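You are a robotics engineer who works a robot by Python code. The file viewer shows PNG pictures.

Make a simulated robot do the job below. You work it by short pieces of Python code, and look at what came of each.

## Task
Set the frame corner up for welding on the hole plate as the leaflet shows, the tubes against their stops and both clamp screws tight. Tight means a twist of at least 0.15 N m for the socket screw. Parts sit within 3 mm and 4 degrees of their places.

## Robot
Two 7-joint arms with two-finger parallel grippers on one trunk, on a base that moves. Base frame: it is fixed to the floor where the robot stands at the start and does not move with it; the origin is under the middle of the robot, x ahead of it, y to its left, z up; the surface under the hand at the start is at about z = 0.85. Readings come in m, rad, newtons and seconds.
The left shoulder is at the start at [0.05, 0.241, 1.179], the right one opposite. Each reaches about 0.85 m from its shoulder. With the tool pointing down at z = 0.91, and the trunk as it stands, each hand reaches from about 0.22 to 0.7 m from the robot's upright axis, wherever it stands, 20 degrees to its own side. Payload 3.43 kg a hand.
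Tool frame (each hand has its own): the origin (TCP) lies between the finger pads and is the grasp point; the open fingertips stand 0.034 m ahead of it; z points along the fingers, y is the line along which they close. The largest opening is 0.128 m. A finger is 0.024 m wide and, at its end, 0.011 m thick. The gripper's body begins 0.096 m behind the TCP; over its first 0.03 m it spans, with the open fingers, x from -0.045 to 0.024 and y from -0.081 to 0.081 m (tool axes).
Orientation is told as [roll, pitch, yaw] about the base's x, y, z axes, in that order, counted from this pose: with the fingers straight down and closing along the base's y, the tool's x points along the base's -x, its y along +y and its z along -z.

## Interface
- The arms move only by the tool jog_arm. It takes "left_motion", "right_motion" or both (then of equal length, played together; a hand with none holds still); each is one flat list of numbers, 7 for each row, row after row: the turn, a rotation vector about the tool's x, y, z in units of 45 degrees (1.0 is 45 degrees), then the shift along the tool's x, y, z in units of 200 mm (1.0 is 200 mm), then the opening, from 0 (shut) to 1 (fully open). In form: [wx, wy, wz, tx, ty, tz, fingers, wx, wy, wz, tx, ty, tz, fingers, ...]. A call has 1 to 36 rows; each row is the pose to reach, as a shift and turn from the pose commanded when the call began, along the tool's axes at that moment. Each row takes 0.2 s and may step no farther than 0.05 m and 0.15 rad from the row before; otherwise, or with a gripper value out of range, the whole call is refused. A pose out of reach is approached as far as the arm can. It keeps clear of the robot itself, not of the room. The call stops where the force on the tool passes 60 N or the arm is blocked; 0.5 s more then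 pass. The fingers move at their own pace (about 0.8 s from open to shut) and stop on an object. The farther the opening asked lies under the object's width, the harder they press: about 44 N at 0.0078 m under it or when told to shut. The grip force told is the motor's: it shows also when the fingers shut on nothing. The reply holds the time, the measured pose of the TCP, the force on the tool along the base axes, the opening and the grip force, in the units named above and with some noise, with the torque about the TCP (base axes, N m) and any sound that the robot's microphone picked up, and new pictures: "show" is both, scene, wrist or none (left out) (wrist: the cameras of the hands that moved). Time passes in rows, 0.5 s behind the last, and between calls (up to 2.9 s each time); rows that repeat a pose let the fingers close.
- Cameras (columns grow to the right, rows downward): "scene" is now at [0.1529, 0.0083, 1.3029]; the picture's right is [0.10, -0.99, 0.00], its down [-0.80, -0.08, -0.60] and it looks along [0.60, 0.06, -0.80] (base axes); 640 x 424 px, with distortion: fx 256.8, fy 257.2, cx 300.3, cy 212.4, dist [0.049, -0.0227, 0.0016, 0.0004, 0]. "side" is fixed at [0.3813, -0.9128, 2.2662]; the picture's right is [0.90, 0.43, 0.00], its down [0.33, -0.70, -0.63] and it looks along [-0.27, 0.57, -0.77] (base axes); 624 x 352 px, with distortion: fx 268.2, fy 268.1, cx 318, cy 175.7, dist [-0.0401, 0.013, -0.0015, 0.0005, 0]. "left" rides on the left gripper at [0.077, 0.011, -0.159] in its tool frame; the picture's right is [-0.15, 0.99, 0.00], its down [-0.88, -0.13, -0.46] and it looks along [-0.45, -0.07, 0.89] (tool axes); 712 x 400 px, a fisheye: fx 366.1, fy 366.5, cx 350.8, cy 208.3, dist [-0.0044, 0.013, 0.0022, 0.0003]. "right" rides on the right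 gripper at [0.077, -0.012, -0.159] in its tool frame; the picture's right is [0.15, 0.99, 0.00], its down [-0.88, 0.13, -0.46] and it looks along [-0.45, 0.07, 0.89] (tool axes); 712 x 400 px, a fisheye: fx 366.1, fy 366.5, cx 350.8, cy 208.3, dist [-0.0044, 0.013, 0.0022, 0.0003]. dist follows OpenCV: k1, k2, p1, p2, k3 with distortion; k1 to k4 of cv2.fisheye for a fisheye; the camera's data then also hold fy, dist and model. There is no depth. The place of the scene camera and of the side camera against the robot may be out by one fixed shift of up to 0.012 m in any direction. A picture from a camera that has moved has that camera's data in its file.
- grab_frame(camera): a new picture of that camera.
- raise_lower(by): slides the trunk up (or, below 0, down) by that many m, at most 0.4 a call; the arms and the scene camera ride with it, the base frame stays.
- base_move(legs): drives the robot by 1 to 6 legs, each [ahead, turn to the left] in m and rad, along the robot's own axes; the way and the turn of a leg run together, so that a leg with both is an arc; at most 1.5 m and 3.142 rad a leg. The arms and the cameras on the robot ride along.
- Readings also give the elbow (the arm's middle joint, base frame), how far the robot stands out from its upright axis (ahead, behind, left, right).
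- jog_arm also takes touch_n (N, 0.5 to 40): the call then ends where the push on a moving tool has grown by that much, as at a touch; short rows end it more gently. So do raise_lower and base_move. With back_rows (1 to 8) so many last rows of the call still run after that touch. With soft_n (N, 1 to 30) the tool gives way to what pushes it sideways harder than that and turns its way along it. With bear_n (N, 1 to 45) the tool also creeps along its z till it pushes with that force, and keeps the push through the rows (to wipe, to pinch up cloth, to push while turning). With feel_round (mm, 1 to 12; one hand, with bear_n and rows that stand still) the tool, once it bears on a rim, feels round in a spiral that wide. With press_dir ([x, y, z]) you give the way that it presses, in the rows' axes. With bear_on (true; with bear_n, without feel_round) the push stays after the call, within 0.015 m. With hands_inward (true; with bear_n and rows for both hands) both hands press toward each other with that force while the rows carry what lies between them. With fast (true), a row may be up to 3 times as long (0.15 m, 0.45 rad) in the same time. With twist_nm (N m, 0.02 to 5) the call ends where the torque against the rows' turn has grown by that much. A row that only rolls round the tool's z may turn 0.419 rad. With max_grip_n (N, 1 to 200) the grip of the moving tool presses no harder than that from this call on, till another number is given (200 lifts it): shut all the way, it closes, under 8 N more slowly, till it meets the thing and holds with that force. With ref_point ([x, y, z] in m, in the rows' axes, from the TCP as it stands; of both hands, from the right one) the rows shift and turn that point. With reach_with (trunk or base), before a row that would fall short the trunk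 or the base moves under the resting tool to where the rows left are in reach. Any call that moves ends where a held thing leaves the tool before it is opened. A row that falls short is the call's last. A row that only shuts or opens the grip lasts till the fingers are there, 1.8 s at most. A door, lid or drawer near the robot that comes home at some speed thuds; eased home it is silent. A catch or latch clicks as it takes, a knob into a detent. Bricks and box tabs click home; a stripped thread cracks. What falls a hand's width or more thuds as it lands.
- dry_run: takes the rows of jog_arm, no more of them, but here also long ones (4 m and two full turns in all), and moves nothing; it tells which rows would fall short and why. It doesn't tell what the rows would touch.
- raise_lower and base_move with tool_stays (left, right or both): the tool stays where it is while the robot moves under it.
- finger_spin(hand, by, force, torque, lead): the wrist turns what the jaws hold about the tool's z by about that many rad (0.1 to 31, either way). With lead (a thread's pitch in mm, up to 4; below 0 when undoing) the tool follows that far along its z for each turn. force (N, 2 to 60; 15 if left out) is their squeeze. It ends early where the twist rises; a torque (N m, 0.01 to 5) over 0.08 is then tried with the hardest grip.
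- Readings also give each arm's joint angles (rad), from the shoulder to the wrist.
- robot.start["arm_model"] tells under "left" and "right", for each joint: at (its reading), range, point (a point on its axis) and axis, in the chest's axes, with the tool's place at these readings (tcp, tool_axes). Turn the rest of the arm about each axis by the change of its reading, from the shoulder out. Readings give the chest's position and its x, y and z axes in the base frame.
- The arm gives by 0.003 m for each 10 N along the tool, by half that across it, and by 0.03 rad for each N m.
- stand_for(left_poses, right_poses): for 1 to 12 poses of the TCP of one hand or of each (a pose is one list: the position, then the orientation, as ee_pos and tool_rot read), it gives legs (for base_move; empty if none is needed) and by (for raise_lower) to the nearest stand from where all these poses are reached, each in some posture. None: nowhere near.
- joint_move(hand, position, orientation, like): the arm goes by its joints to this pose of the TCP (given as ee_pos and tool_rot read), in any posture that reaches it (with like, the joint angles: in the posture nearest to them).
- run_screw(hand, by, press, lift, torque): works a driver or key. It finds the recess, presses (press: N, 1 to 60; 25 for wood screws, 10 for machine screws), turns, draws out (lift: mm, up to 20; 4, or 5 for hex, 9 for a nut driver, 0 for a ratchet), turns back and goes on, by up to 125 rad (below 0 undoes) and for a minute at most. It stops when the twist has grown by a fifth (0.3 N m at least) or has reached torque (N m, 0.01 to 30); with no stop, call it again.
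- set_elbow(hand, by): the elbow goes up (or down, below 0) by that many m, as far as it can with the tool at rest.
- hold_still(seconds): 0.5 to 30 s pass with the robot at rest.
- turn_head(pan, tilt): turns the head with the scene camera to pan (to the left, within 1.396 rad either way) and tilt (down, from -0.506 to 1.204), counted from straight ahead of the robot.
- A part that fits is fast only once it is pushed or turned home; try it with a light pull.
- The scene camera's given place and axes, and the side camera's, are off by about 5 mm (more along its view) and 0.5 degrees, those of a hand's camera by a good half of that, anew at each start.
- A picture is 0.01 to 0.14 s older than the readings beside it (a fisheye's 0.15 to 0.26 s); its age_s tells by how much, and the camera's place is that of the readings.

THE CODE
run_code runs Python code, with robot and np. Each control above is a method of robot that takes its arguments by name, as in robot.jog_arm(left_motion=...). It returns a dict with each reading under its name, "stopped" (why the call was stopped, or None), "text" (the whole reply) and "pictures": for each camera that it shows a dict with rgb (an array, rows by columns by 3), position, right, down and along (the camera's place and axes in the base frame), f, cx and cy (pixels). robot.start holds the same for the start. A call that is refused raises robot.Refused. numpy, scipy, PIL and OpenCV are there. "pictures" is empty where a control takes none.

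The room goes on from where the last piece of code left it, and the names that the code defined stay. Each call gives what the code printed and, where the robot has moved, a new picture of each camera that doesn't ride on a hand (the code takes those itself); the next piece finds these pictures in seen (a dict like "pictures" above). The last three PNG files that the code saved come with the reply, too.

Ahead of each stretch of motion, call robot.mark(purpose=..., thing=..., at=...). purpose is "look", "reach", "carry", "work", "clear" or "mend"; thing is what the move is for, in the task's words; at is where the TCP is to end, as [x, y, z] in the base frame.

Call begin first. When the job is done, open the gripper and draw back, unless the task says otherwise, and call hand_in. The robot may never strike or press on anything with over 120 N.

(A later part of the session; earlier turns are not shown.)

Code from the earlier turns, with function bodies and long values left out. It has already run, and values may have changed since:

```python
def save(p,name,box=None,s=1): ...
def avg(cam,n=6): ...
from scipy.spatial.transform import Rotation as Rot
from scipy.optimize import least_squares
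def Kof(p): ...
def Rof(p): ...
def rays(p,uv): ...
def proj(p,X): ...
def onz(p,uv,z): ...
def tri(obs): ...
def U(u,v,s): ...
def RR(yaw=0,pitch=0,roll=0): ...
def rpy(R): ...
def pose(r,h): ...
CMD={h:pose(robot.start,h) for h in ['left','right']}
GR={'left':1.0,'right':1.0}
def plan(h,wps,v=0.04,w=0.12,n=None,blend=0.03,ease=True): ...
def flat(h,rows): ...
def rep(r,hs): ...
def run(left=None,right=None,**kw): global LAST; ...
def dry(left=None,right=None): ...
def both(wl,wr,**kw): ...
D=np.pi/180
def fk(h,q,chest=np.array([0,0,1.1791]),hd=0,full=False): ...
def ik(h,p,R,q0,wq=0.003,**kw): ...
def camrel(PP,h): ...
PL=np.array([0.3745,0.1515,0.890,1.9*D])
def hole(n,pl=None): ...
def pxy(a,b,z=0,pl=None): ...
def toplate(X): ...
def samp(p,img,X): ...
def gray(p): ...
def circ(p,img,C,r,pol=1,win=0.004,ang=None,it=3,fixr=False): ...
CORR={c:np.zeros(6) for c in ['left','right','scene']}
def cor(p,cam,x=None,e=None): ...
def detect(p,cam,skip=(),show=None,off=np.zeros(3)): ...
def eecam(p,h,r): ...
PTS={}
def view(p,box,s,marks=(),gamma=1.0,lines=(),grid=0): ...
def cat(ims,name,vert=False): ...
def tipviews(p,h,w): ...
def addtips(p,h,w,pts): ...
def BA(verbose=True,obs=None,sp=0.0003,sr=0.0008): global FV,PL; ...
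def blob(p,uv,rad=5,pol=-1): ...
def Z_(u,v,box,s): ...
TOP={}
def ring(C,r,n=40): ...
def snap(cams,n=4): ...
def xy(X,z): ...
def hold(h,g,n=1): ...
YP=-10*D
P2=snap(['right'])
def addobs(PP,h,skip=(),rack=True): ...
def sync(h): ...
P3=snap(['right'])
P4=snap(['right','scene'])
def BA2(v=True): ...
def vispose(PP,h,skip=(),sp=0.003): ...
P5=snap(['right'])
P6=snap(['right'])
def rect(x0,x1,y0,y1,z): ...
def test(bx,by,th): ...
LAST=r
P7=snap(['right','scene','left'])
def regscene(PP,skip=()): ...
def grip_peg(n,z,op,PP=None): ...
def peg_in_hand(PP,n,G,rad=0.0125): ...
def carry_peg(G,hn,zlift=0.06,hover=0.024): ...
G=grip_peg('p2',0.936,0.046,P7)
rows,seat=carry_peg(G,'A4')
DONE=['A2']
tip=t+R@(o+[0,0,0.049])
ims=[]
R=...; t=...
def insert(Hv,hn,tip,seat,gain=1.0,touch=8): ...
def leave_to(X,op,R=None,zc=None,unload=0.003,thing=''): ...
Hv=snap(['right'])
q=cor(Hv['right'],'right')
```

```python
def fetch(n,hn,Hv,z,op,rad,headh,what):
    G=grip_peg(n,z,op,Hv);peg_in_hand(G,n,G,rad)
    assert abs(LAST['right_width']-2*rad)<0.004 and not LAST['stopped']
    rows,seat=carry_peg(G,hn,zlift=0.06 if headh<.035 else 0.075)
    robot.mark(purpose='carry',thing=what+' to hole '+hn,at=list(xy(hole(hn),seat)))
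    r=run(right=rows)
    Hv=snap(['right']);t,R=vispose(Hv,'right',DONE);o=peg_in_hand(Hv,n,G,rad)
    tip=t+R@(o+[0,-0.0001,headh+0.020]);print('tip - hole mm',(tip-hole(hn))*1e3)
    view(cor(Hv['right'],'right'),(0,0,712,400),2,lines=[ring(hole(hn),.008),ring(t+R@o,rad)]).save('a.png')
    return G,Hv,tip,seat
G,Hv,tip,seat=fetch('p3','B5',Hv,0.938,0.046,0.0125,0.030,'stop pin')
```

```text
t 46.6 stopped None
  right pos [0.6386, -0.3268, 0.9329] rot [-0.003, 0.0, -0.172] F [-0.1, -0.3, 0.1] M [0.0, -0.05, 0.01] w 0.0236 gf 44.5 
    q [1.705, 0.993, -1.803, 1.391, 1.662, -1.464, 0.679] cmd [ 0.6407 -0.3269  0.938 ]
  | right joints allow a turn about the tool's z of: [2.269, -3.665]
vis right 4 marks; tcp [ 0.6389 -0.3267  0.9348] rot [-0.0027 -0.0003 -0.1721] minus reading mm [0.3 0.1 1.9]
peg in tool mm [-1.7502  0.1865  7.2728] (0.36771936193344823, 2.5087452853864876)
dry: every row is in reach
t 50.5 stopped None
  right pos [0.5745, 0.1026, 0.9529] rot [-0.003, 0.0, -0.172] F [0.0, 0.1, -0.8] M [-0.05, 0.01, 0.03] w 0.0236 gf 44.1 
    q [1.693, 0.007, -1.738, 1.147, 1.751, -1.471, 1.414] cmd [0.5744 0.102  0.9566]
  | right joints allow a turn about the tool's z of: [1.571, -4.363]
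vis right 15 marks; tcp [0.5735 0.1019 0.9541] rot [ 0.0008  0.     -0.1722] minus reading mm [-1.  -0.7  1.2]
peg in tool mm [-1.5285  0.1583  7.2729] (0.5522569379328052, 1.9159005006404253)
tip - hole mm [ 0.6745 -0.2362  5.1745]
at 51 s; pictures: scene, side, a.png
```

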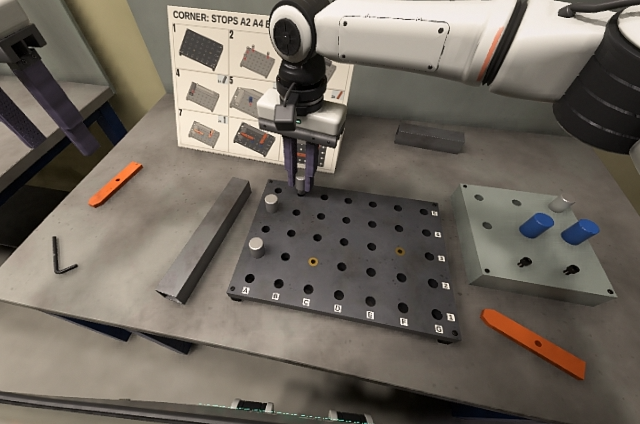

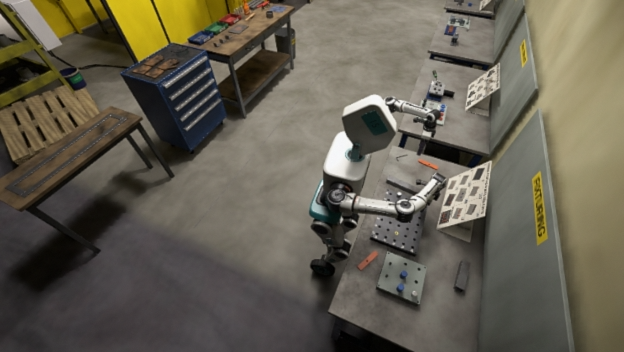

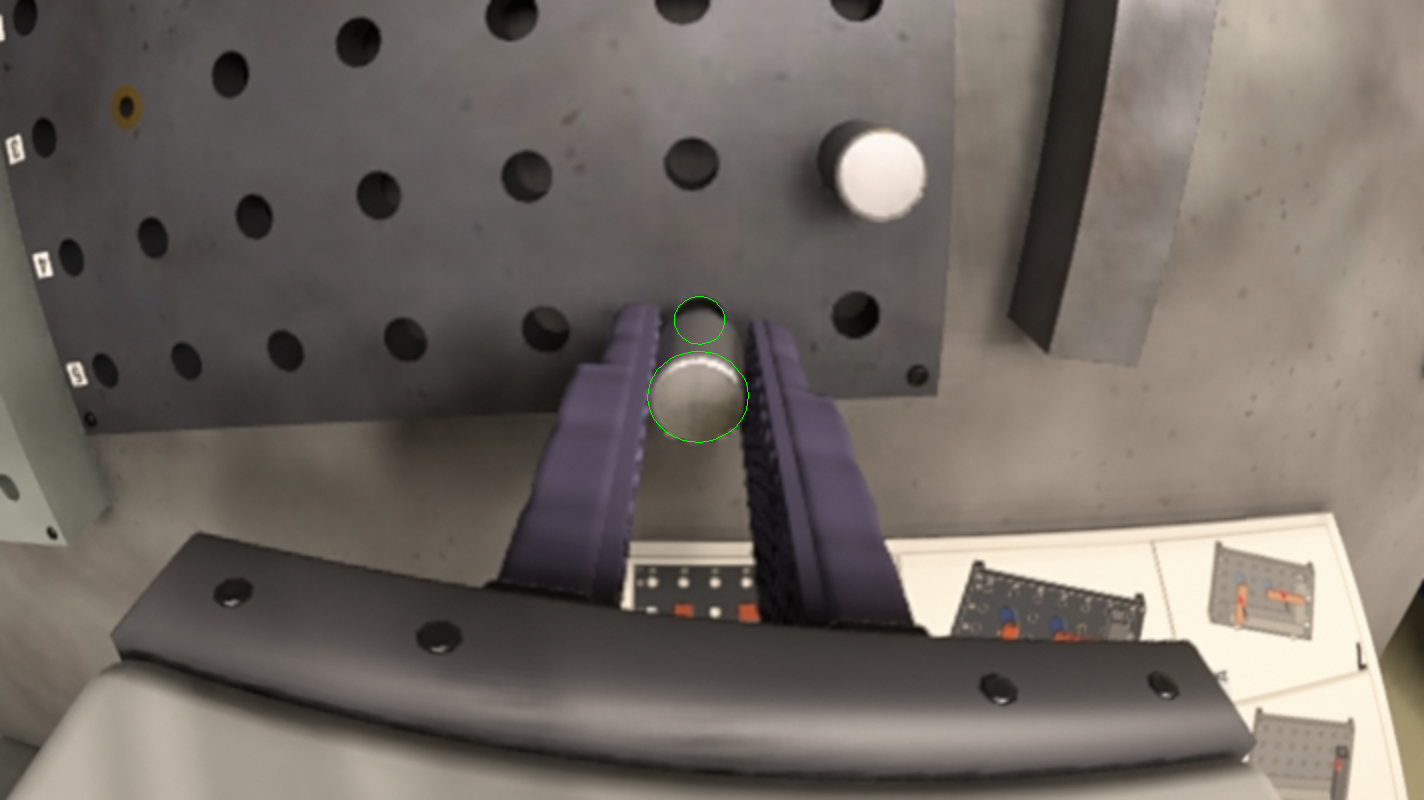

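```python
E=insert(Hv,'B5',tip,seat)
```

```text
t 53.0 stopped stopped in row 8 (right hand): the force on the tool changed by as much as was asked; the commanded pose now lies on the row's line, as far along as the tool got
  right pos [0.5734, 0.103, 0.9285] rot [-0.003, 0.0, -0.172] F [0.4, -0.1, -0.2] M [0.04, -0.01, -0.03] w 0.0236 gf 44.4 
    q [1.66, 0.003, -1.772, 1.148, 1.733, -1.428, 1.417] cmd [0.5734 0.103  0.9285]
  | right joints allow a turn about the tool's z of: [1.571, -4.363]
  | stopped in row 8 (right hand): the force on the tool changed by as much as was asked; the commanded pose now lies on the row's line, as far along as the tool got
vis right 14 marks; tcp [0.573  0.1022 0.9291] rot [ 0.0002 -0.0005 -0.1724] minus reading mm [-0.4 -0.8  0.6]
above seat mm -0.4 moved [ -0.5563   0.3091 -25.0092] asked [-0.6745  0.2362  0.    ]
at 53 s; pictures: scene, side
```

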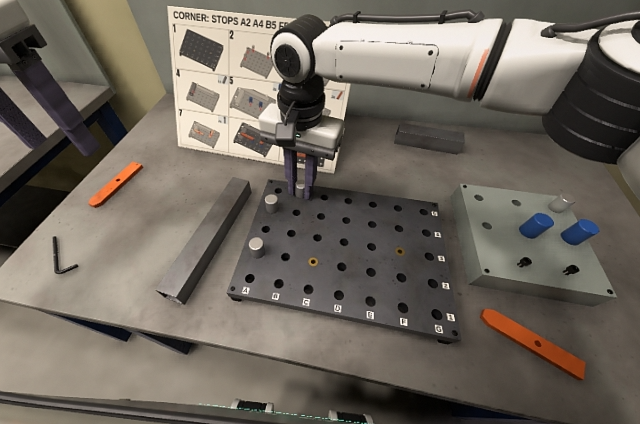

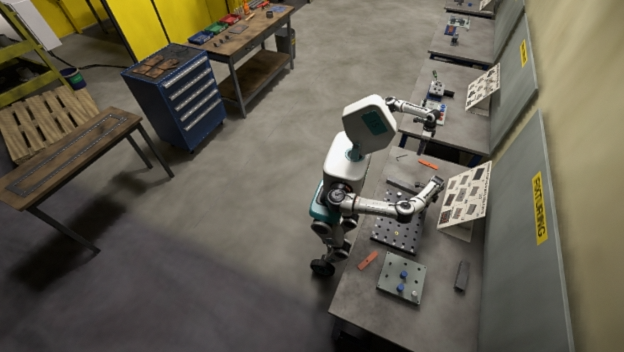

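```python
DONE.append('B5')
gi={'p1':(0,0),'p2':(1,0),'p3':(1,1),'p4':(1,2),'h1':(0,1),'h2':(0,2)}
c,s=np.cos(PL[3]),np.sin(PL[3]);gv={n:np.array([c*a*.07+s*b*.07,s*a*.07-c*b*.07,0]) for n,(a,b) in gi.items()}
g0=np.mean([TOP[n]-gv[n] for n in gi],0)
for n in gi: print(n,(TOP[n]-g0-gv[n])[:2]*1e3)
RH={n:xy(g0+gv[n],0.897) for n in gi};EMPTY=['p1','p2','p3']
PTS['rkFR']=PTS['rkNR']+PTS['rkFL']-PTS['rkNL']
def vispose(PP,h,skip=(),sp=0.003):
    p=PP[h];p.pop('e',None);img=gray(p)
    for k in range(3):
        H,_=detect(p,h,skip);X=[hole(n) for n in H];uv=list(H.values());q=cor(p,h)
        for C,r0 in [(PTS[n],.0036) for n in ('rkFL','rkNL','rkNR','rkFR')]+[(RH[n],.0081) for n in EMPTY]:
            u=proj(q,C)[0]
            if not(12<u[0]<700 and 12<u[1]<300) or (C-q['position'])@q['along']<.05: continue
            c=circ(q,img,C,r0,1,0.0025 if r0<.005 else .005)
            if c and c[2]<0.3 and abs(c[1]-r0)<0.0007 and np.linalg.norm(c[0]-C)<0.004: X.append(C);uv.append(proj(q,c[0])[0])
        if not X: print('no marks seen');p['e']=np.zeros(6);break
        s=least_squares(lambda e:np.r_[((proj(cor(p,h,e=e),X)-np.array(uv))/0.15).ravel(),e/np.array([sp]*3+[.0015]*3)],np.zeros(6),x_scale=1e-3,loss='soft_l1')
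        p['e']=s.x
    e=p['e'];t,R=p['tcp'];c=p['position']+Rof(p)@CORR[h][:3];dR=Rot.from_rotvec(e[3:]).as_matrix()
    t2=c+e[:3]+dR@(t-c);R2=dR@R
    print('vis',h,len(X),'marks; tcp',t2,'rot',rpy(R2),'minus reading mm',np.round((t2-t)*1e3,1))
    PP['vis_'+h]=(t2,R2);return t2,R2
CMD['right']=E['vis_right']
robot.mark(purpose='reach',thing='stop pin',at=list(xy(TOP['p4'],0.938)))
r=run(right=leave_to(xy(TOP['p4'],0.975),0.046,zc=1.005,unload=0))
Hv=snap(['right']);vispose(Hv,'right',DONE)
q=cor(Hv['right'],'right');view(q,(0,0,712,400),2,lines=[ring(TOP['p4'],.0125)]+[ring(RH[n],.008) for n in EMPTY]).save('b.png')
```

```text
p1 [-0.0412  0.3624]
p2 [ 0.0066 -0.1094]
p3 [ 0.533  -0.1083]
p4 [ 0.2078 -0.3295]
h1 [-0.4854  0.0683]
h2 [-0.2208  0.1165]
t 57.5 stopped None
  right pos [0.6409, -0.3963, 0.9783] rot [-0.003, 0.0, -0.172] F [1.2, 0.2, -0.7] M [0.0, -0.01, -0.05] w 0.0454 gf 0.0 
    q [1.806, 1.066, -1.819, 1.269, 1.688, -1.564, 0.48] cmd [ 0.6422 -0.3971  0.975 ]
  | right joints allow a turn about the tool's z of: [2.443, -3.491]
vis right 9 marks; tcp [ 0.641  -0.3979  0.9789] rot [-0.0011  0.0005 -0.1724] minus reading mm [ 0.1 -1.6  0.6]
at 57 s; pictures: scene, side, b.png
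```

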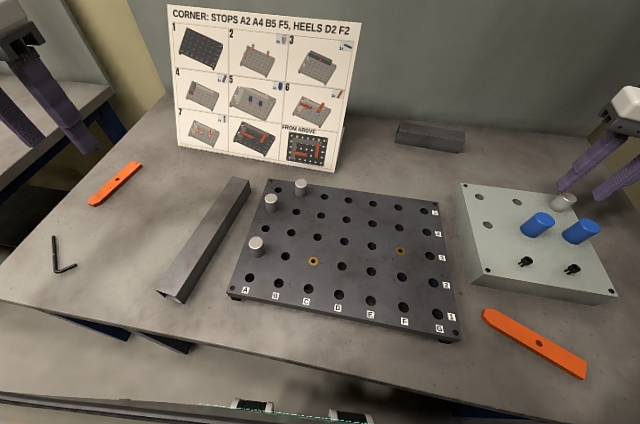

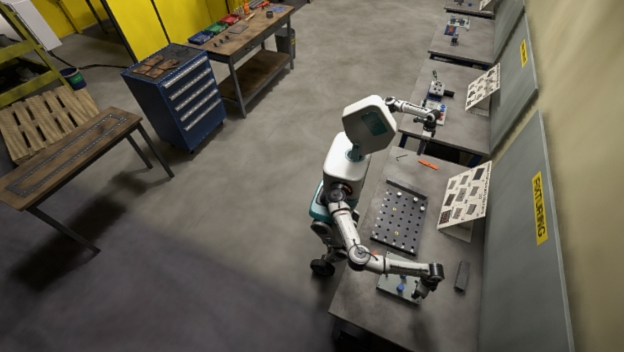

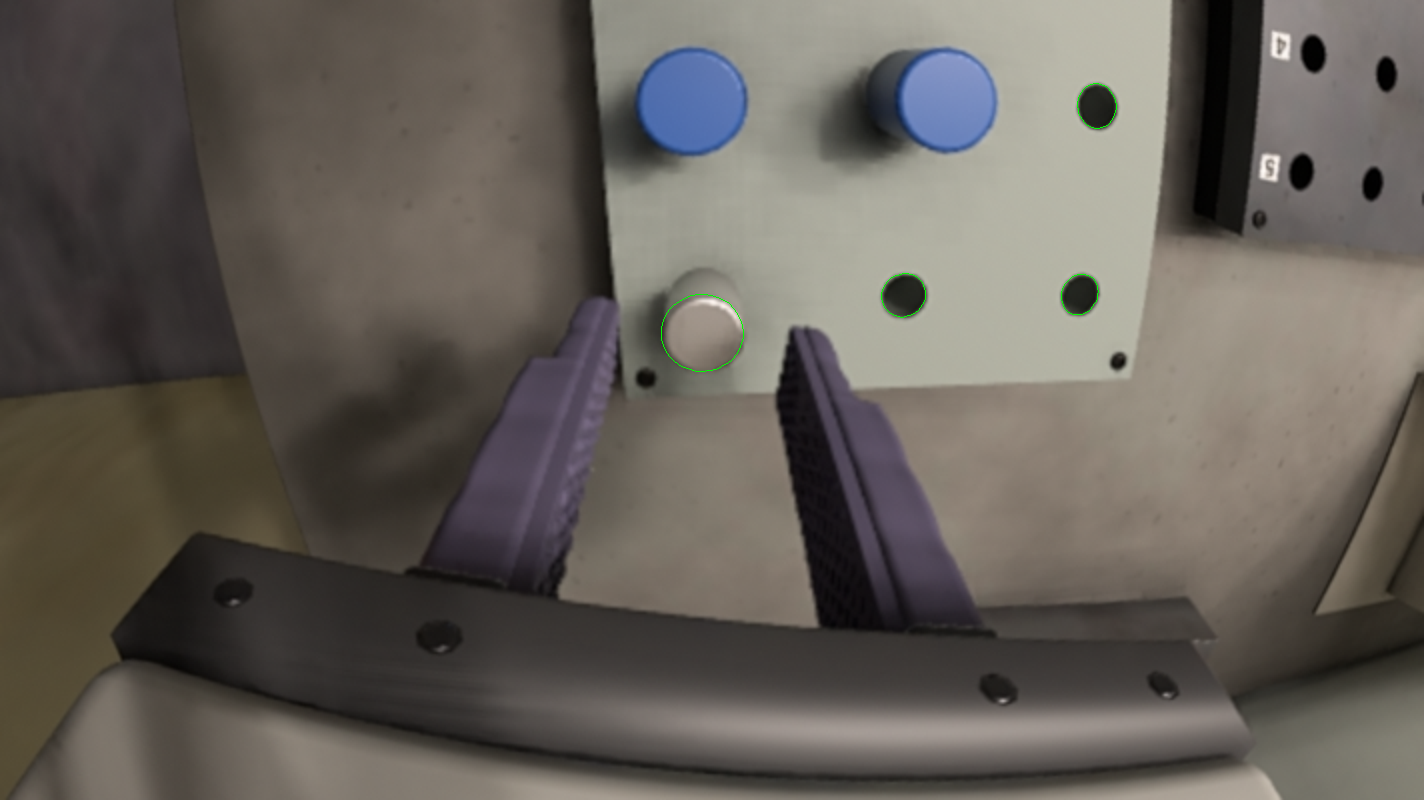

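```python
G,Hv,tip,seat=fetch('p4','F5',Hv,0.939,0.046,0.0125,0.030,'stop pin');EMPTY.append('p4')
```

```text
t 59.5 stopped None
  right pos [0.6427, -0.396, 0.9366] rot [0.0, -0.002, -0.178] F [0.1, 0.0, 0.3] M [0.06, 0.02, 0.01] w 0.0236 gf 44.1 
    q [1.717, 1.063, -1.82, 1.265, 1.672, -1.475, 0.49] cmd [ 0.6422 -0.3971  0.939 ]
  | right joints allow a turn about the tool's z of: [2.443, -3.491]
vis right 6 marks; tcp [ 0.6423 -0.3961  0.9362] rot [-0.0002 -0.0022 -0.1808] minus reading mm [-0.4 -0.1 -0.4]
peg in tool mm [0.3712 0.2488 8.6337] (0.5634697412396784, 2.2808699201216145)
dry: every row is in reach
t 62.8 stopped None
  right pos [0.5801, -0.0956, 0.9534] rot [0.0, -0.002, -0.178] F [-0.9, -0.5, -1.6] M [-0.01, 0.0, 0.02] w 0.0236 gf 44.3 
    q [1.731, 0.607, -1.768, 1.634, 1.693, -1.459, 1.307] cmd [ 0.5795 -0.098   0.9576]
  | right joints allow a turn about the tool's z of: [1.745, -4.189]
vis right 17 marks; tcp [ 0.5815 -0.0959  0.956 ] rot [-0.0002 -0.0036 -0.1802] minus reading mm [ 1.4 -0.3  2.6]
peg in tool mm [ 0.0568 -0.131   8.6343] (0.639441486084297, 2.120082666566037)
tip - hole mm [2.0778 1.7477 5.7764]
at 63 s; pictures: scene, side, a.png
```

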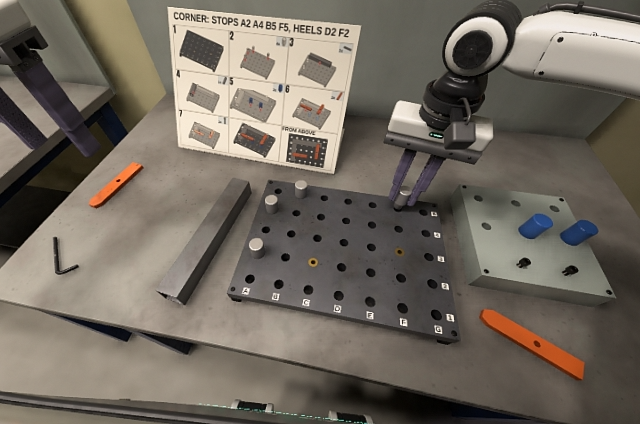

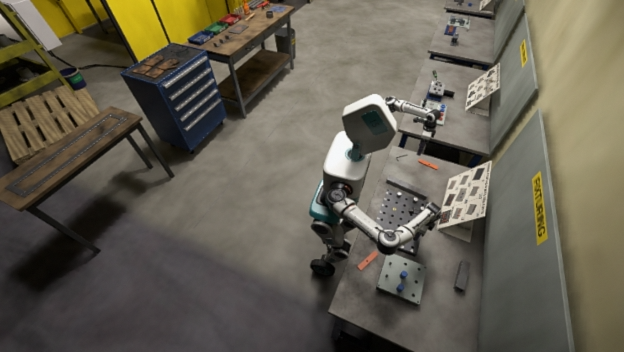

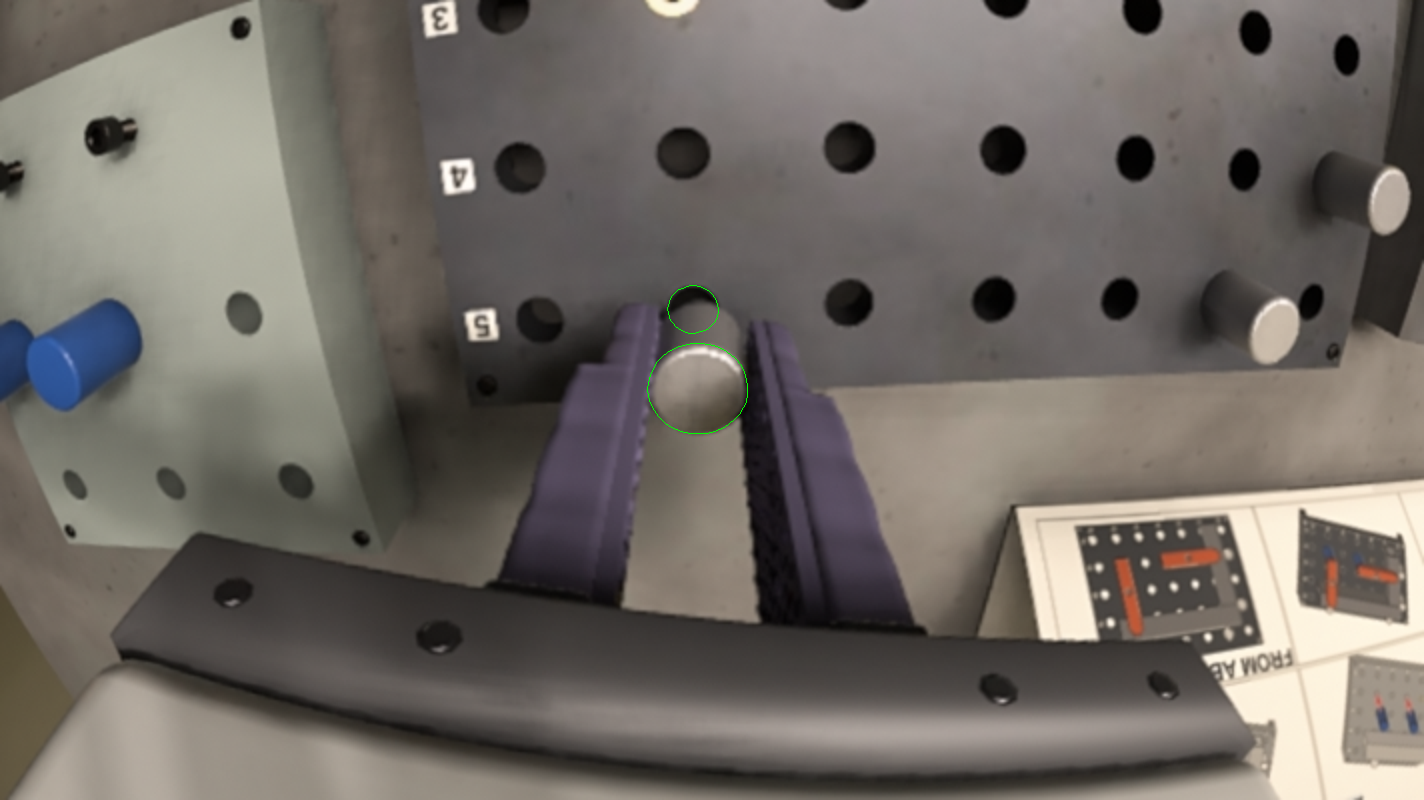

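```python
LF=Hv
E=insert(Hv,'F5',tip+[0,0.0003,0],seat)
view(LF['right'],(525,245,645,335),11).rotate(180).save('a.png')
view(P2['right'],(625,235,712,315),11).rotate(180).save('b.png')
```

```text
t 65.1 stopped stopped in row 8 (right hand): the force on the tool changed by as much as was asked; the commanded pose now lies on the row's line, as far along as the tool got
  right pos [0.5802, -0.0974, 0.9301] rot [-0.002, 0.007, -0.179] F [0.0, 2.4, 0.6] M [0.06, 0.01, 0.0] w 0.0236 gf 44.3 
    q [1.684, 0.613, -1.778, 1.63, 1.663, -1.428, 1.302] cmd [ 0.5802 -0.0974  0.9301]
  | right joints allow a turn about the tool's z of: [1.745, -4.189]
  | stopped in row 8 (right hand): the force on the tool changed by as much as was asked; the commanded pose now lies on the row's line, as far along as the tool got
vis right 17 marks; tcp [ 0.58   -0.0983  0.9311] rot [ 0.0004  0.0064 -0.18  ] minus reading mm [-0.2 -0.9  1. ]
above seat mm 0.3 moved [ -1.4638  -2.3472 -24.9167] asked [-2.0778 -2.0477  0.    ]
at 65 s; pictures: scene, side, a.png, b.png
```

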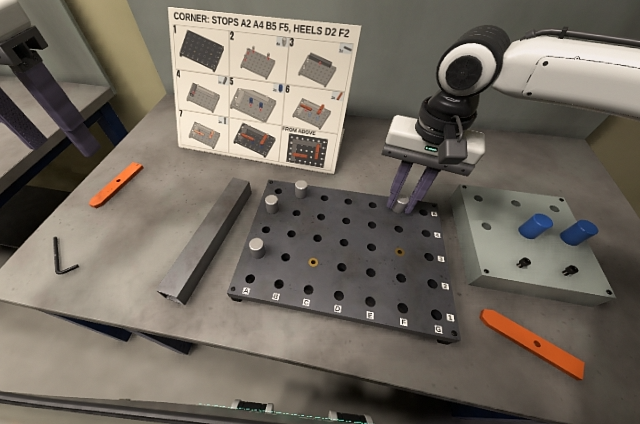

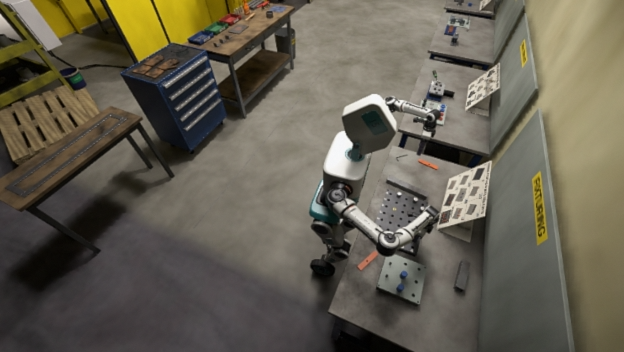

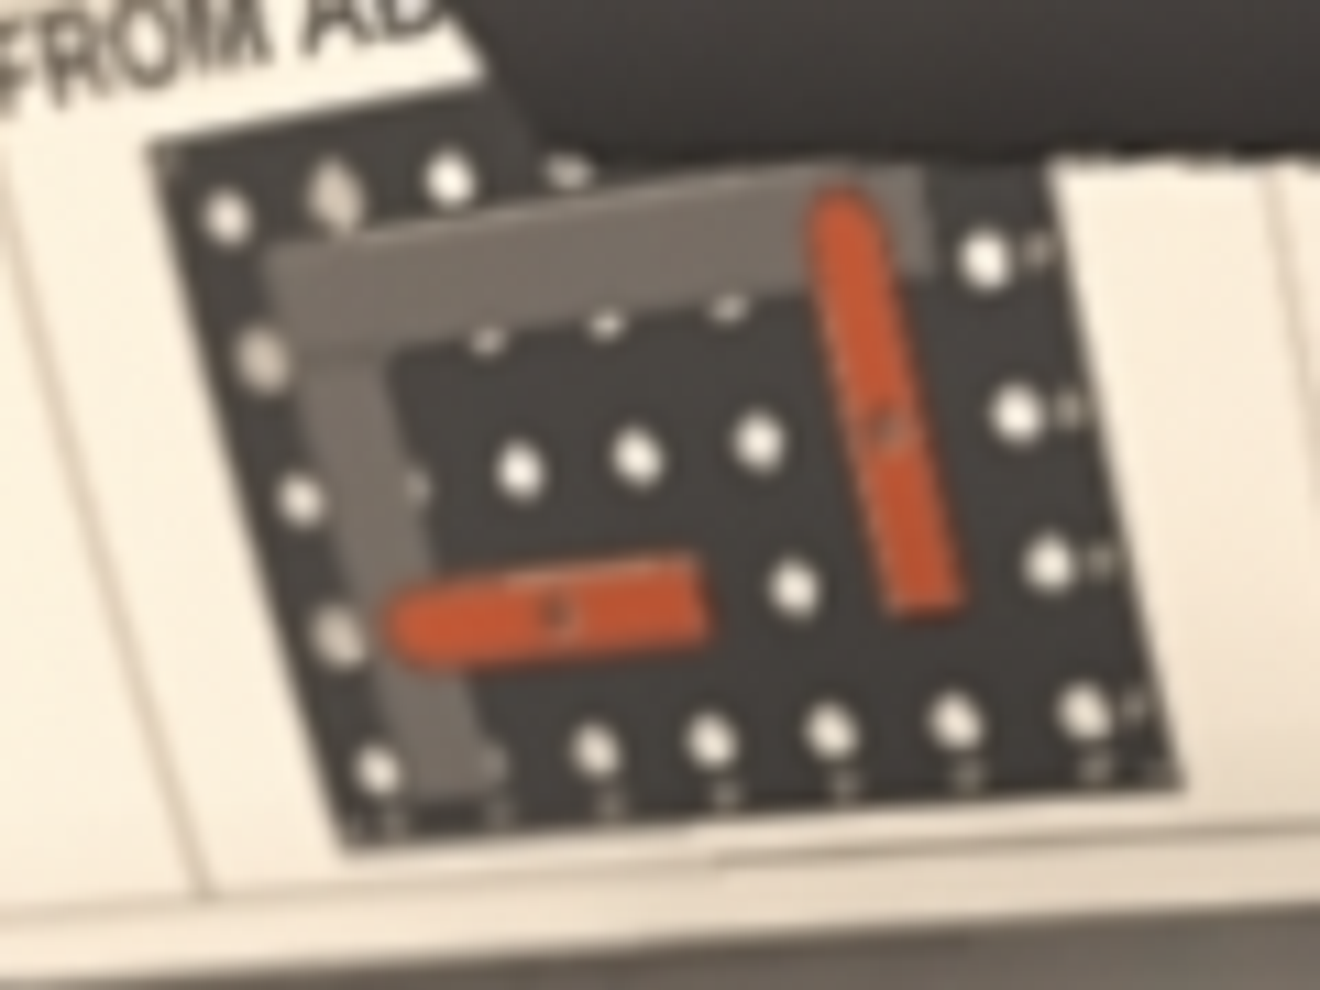

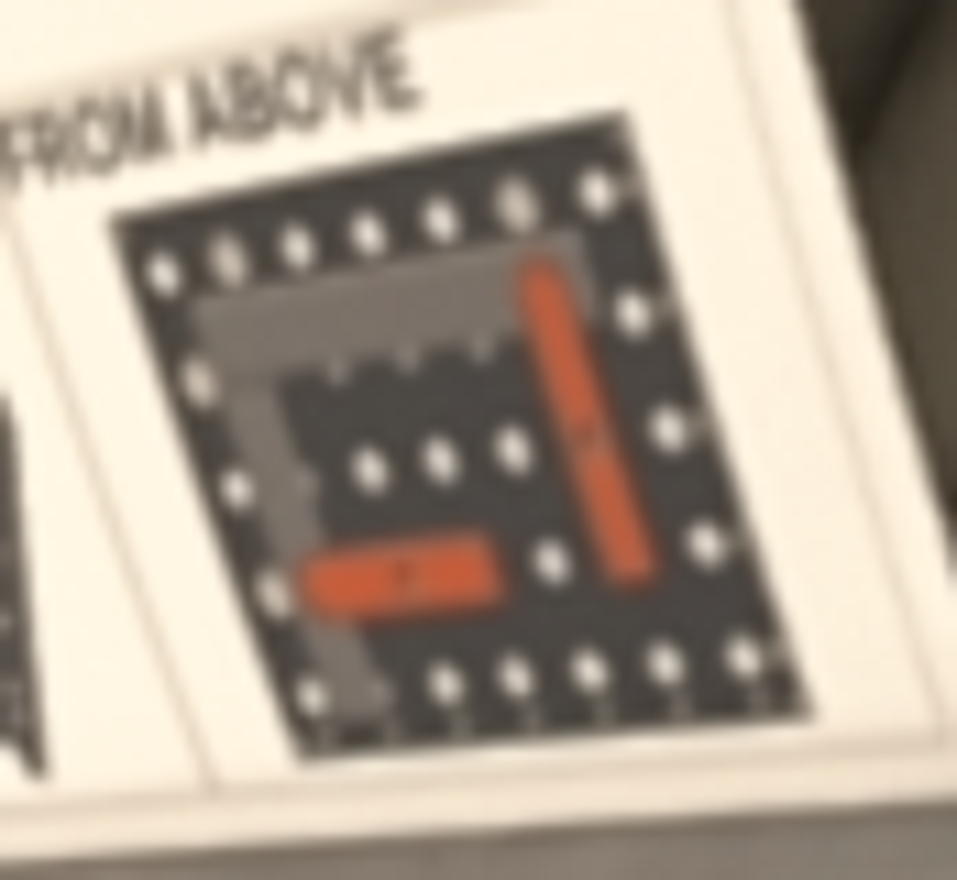

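```python
DONE.append('F5')
def play(left=None,right=None,**kw):
    n=max(len(left),len(right))
    left=left+[left[-1]]*(n-len(left));right=right+[right[-1]]*(n-len(right))
    return run(left=left,right=right,**kw)
CMD['right']=E['vis_right'];CMD['left']=P7['vis_left']
LT=np.array([0.4561,0.257,0.890,-6.3*D])
rr=leave_to(np.array([0.53,-0.45,1.02]),0.07,R=RR(-126*D),zc=1.015,unload=0)
rr=[(p,R,0.046/.128 if i<3 else g) for i,(p,R,g) in enumerate(rr)]
ll=[(CMD['left'][0],CMD['left'][1],GR['left'])]+plan('left',[(xy(LT,1.02),RR(LT[3]),0.07),(xy(LT,0.965),None,0.07)],n=len(rr)-1,blend=0.04)
print(len(rr));dry(left=ll,right=rr)
robot.mark(purpose='reach',thing='long tube',at=list(xy(LT,0.891)))
r=run(left=ll,right=rr)
P8=snap(['left','scene','right']);vispose(P8,'left',DONE);qS8=regscene(P8,DONE)
def boxpts(c,yaw,L,W=0.04):
    u=np.array([np.cos(yaw),np.sin(yaw),0]);v=np.array([-u[1],u[0],0]);c=np.array(c[:3])
    return np.array([c+a*L/2*u+b*W/2*v for a,b in ((-1,-1),(1,-1),(1,1),(-1,1),(-1,-1))])
def dense(P,n=20): return np.concatenate([np.linspace(P[i],P[i+1],n) for i in range(len(P)-1)])
q=cor(P8['left'],'left');view(q,(0,0,712,400),2,lines=[dense(boxpts(LT,LT[3],.27))]).save('a.png')
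view(qS8,(140,160,280,320),7,lines=[dense(boxpts(LT,LT[3],.27))]).save('b.png')
```

```text
23
dry: every row is in reach
t 70.5 stopped None
  left pos [0.4568, 0.2574, 0.9637] rot [0.003, 0.003, -0.11] F [-0.6, -0.6, -0.1] M [0.01, 0.0, 0.02] w 0.071 gf 0.1 
    q [1.766, 0.866, -1.747, 2.002, 1.676, -1.497, 0.89] cmd [0.4561 0.257  0.965 ]
  right pos [0.5288, -0.45, 1.0204] rot [0.002, 0.005, -2.192] F [-0.7, -1.1, -0.3] M [-0.01, -0.01, 0.0] w 0.0695 gf 0.1 
    q [1.988, 1.461, -1.792, 1.663, 1.635, -1.754, 2.52] cmd [ 0.53 -0.45  1.02]
  | left joints allow a turn about the tool's z of: [3.84, -2.094]
  | right joints allow a turn about the tool's z of: [0.349, -5.411]
vis left 18 marks; tcp [0.4569 0.2575 0.9657] rot [ 0.0031  0.004  -0.1104] minus reading mm [0.1 0.1 2. ]
scene 27 [-1.   0.4 -0.5 -0.4 -1.  -0.5]
at 71 s; pictures: scene, side, a.png, b.png
```

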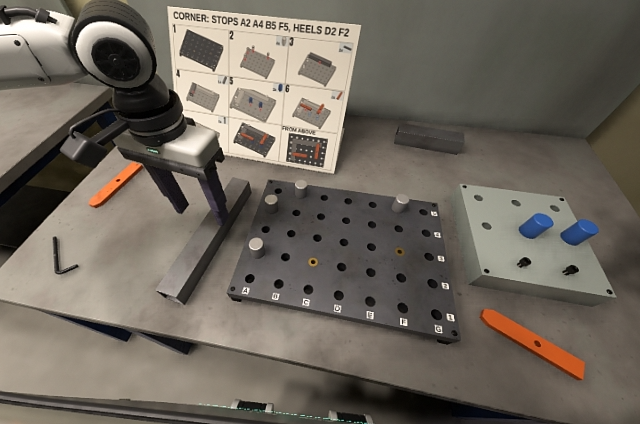

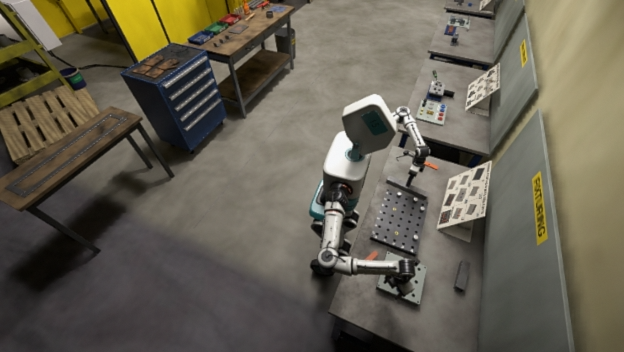

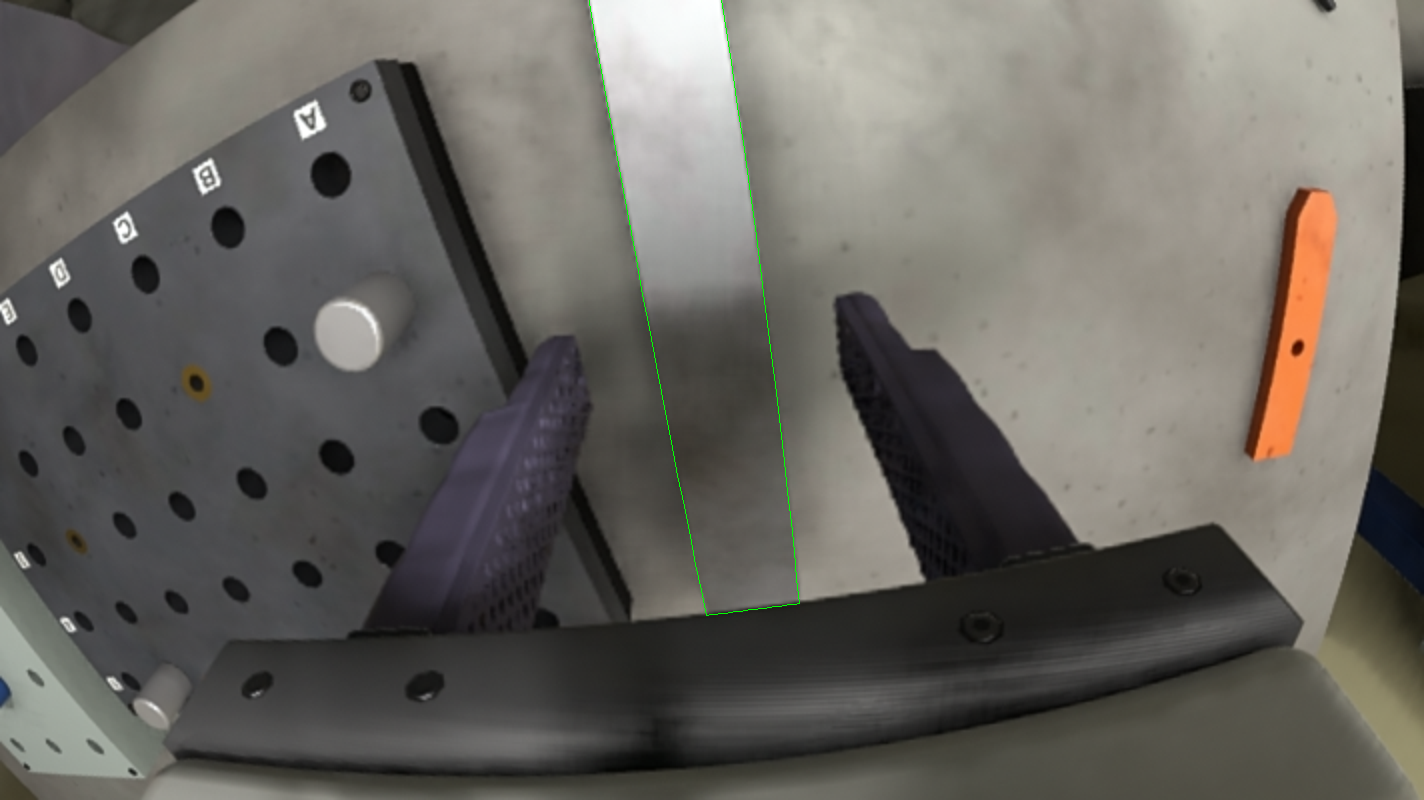

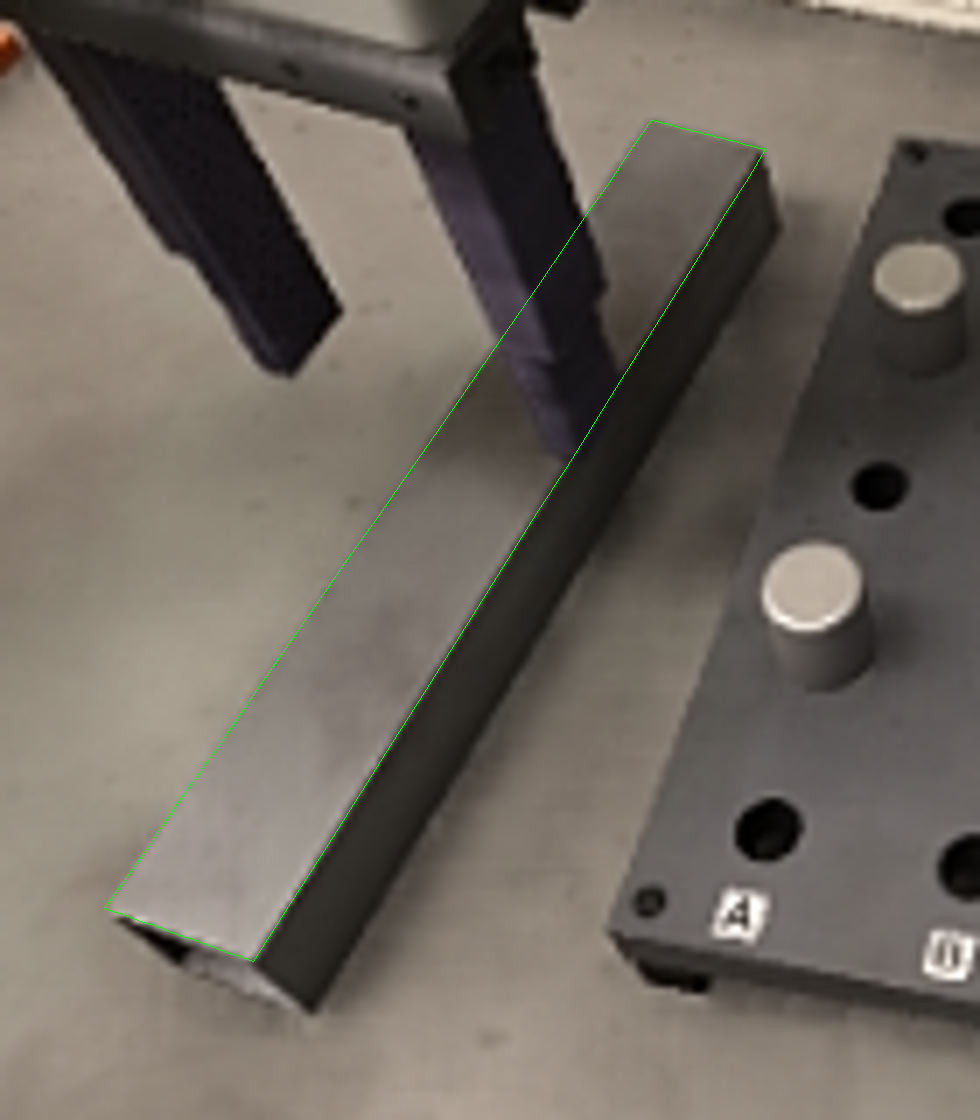

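```python
CMD['left']=P8['vis_left']
rows=plan('left',[(xy(LT,0.893),RR(LT[3]),0.07)],v=0.025);rows+=[(rows[-1][0],rows[-1][1],0.0)]
r=run(left=rows)
GL=snap(['left']);tg,Rg=vispose(GL,'left',DONE)
print('tube centre in tool',Rg.T@(LT[:3]-tg)*1e3)
q=cor(GL['left'],'left');view(q,(0,0,712,400),2,lines=[dense(boxpts(LT,LT[3],.27))]).save('a.png')
```

```text
t 73.0 stopped None
  left pos [0.4577, 0.2564, 0.8894] rot [-0.003, -0.004, -0.111] F [-0.5, 3.3, 0.5] M [-0.01, 0.02, -0.01] w 0.0395 gf 44.4 
    q [1.618, 0.853, -1.827, 1.991, 1.504, -1.353, 0.911] cmd [0.4561 0.257  0.893 ]
  | left joints allow a turn about the tool's z of: [3.84, -2.094]
vis left 9 marks; tcp [0.4568 0.2565 0.8896] rot [-0.0012 -0.0046 -0.1094] minus reading mm [-0.9  0.1  0.2]
tube centre in tool [ 0.7658  0.3842 -0.3738]
at 73 s; pictures: scene, side, a.png
```

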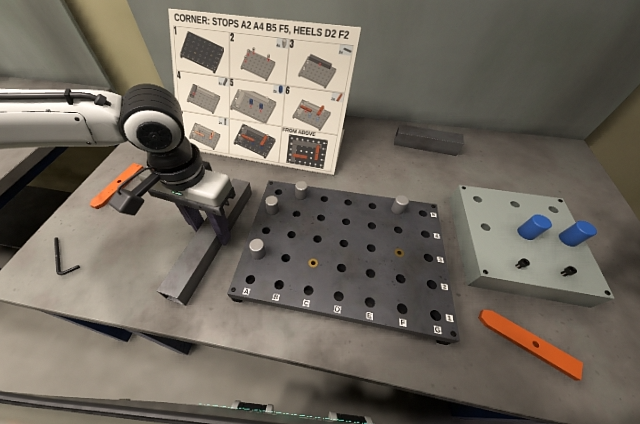

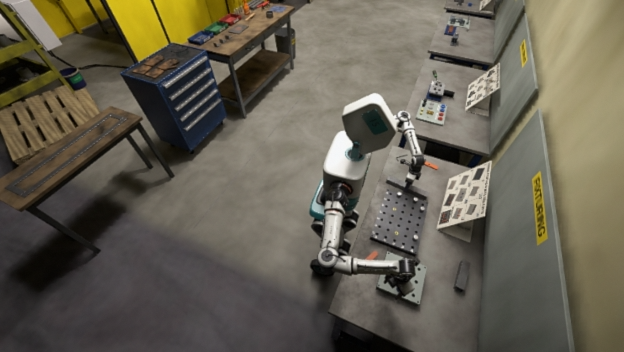

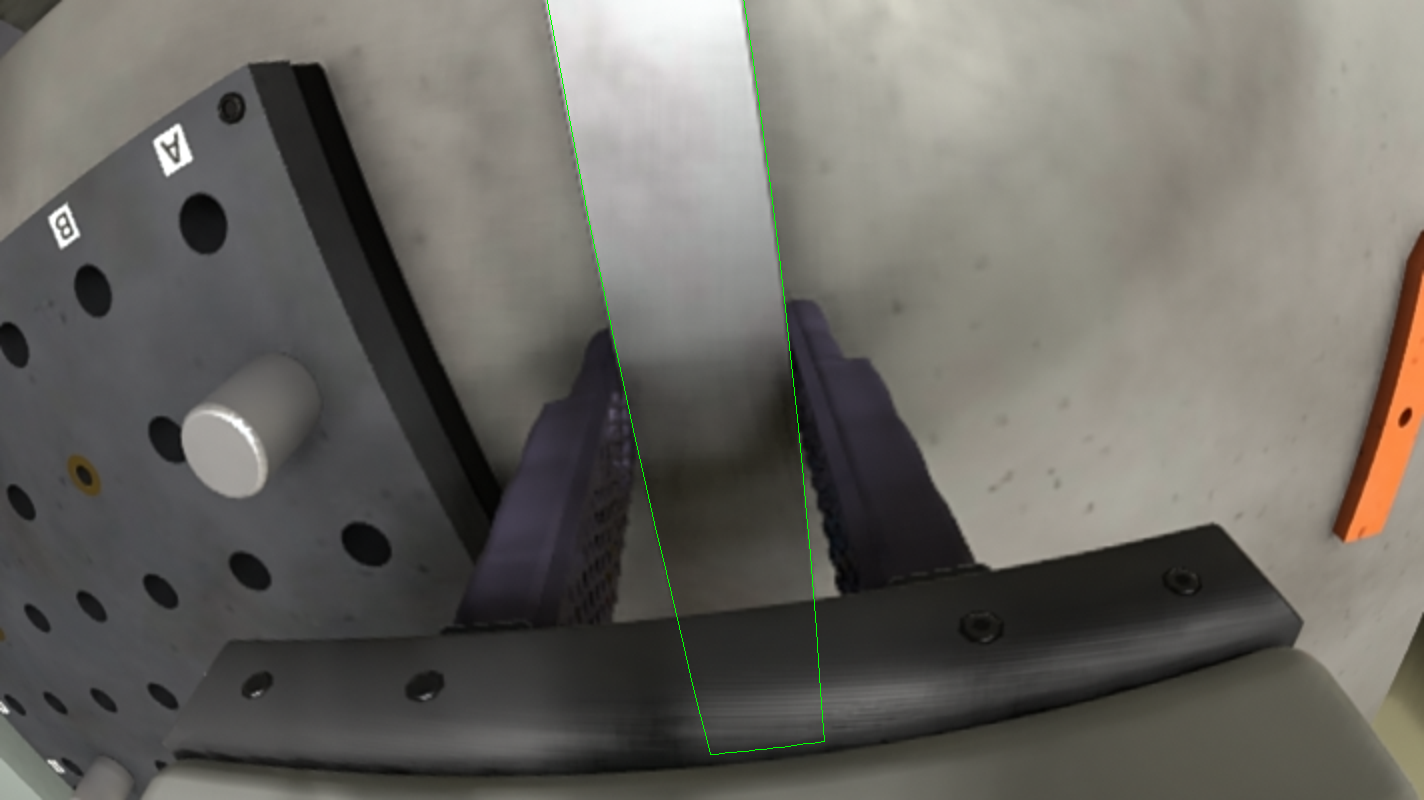

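```python
CMD['left']=(tg,Rg)
YL=PL[3]-np.pi/2
Hh=pxy(0.168-0.007,-0.147-0.007,0.0396+0.012)
robot.mark(purpose='carry',thing='long tube',at=list(pxy(0.168,-0.147,0.0396)))
rows=plan('left',[(xy(tg,0.96),None,0),(xy(tg,0.995),RR(LT[3]-5*D),0),(xy(Hh,0.995),RR(YL),0),(xy(Hh,0.97),None,0)],v=0.03,w=0.11,blend=0.015)
rows+=[(Hh+[0,0,dz],RR(YL),0) for dz in (0.016,0.006,0.001,0)]
for p,R,g in rows: print(np.round(p,3),round(rpy(R)[2]/D),end=' | ')
dry(left=rows)
r=run(left=rows)
P9=snap(['left','scene']);t,R=vispose(P9,'left',DONE);qS9=regscene(P9,DONE);print(toplate(t),rpy(R)[2]-YL)
c=t+R@np.array([.0008,0,-.0004]);ol=dense(boxpts(c,rpy(R)[2],.27))
q=cor(P9['left'],'left');view(q,(0,0,712,400),2,lines=[ol]).save('a.png')
view(qS9,(240,150,440,270),7,lines=[ol]).save('b.png')
```

```text
[0.457 0.257 0.9  ] -6 | [0.457 0.257 0.922] -6 | [0.457 0.257 0.951] -6 | [0.457 0.257 0.98 ] -9 | [0.46  0.246 0.995] -14 | [0.467 0.225 0.995] -21 | [0.473 0.205 0.995] -27 | [0.479 0.184 0.995] -33 | [0.486 0.163 0.995] -39 | [0.492 0.143 0.995] -45 | [0.499 0.122 0.995] -51 | [0.505 0.101 0.995] -57 | [0.512 0.081 0.995] -64 | [0.518 0.06  0.995] -70 | [0.525 0.039 0.995] -76 | [0.531 0.019 0.995] -82 | [0.537 0.    0.992] -88 | [ 0.538 -0.003  0.977] -89 | [ 0.538 -0.003  0.97 ] -89 | [ 0.538 -0.003  0.959] -89 | [ 0.538 -0.003  0.949] -89 | [ 0.538 -0.003  0.944] -89 | [ 0.538 -0.003  0.943] -89 | dry: every row is in reach
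t 74.9 stopped stopped in row 8 (left hand): the held thing left the tool; the commanded pose is now the measured one
  left pos [0.4664, 0.2267, 0.9975] rot [-0.002, -0.001, -0.362] F [-0.2, 1.1, -0.3] M [0.0, 0.01, 0.01] w 0.0001 gf 34.2 
    q [1.792, 0.764, -1.676, 1.955, 1.738, -1.557, 0.696] cmd [0.4664 0.2267 0.9975]
  | left joints allow a turn about the tool's z of: [3.665, -2.269]
  | stopped in row 8 (left hand): the held thing left the tool; the commanded pose is now the measured one
no marks seen
vis left 0 marks; tcp [0.4664 0.2267 0.9975] rot [-0.002 -0.001 -0.362] minus reading mm [0. 0. 0.]
scene 27 [-1.   1.2 -0.3 -1.1 -0.6 -1. ]
[0.0953 0.0774 0.1059] 1.1832013573472775
at 75 s; pictures: scene, side, a.png, b.png
```

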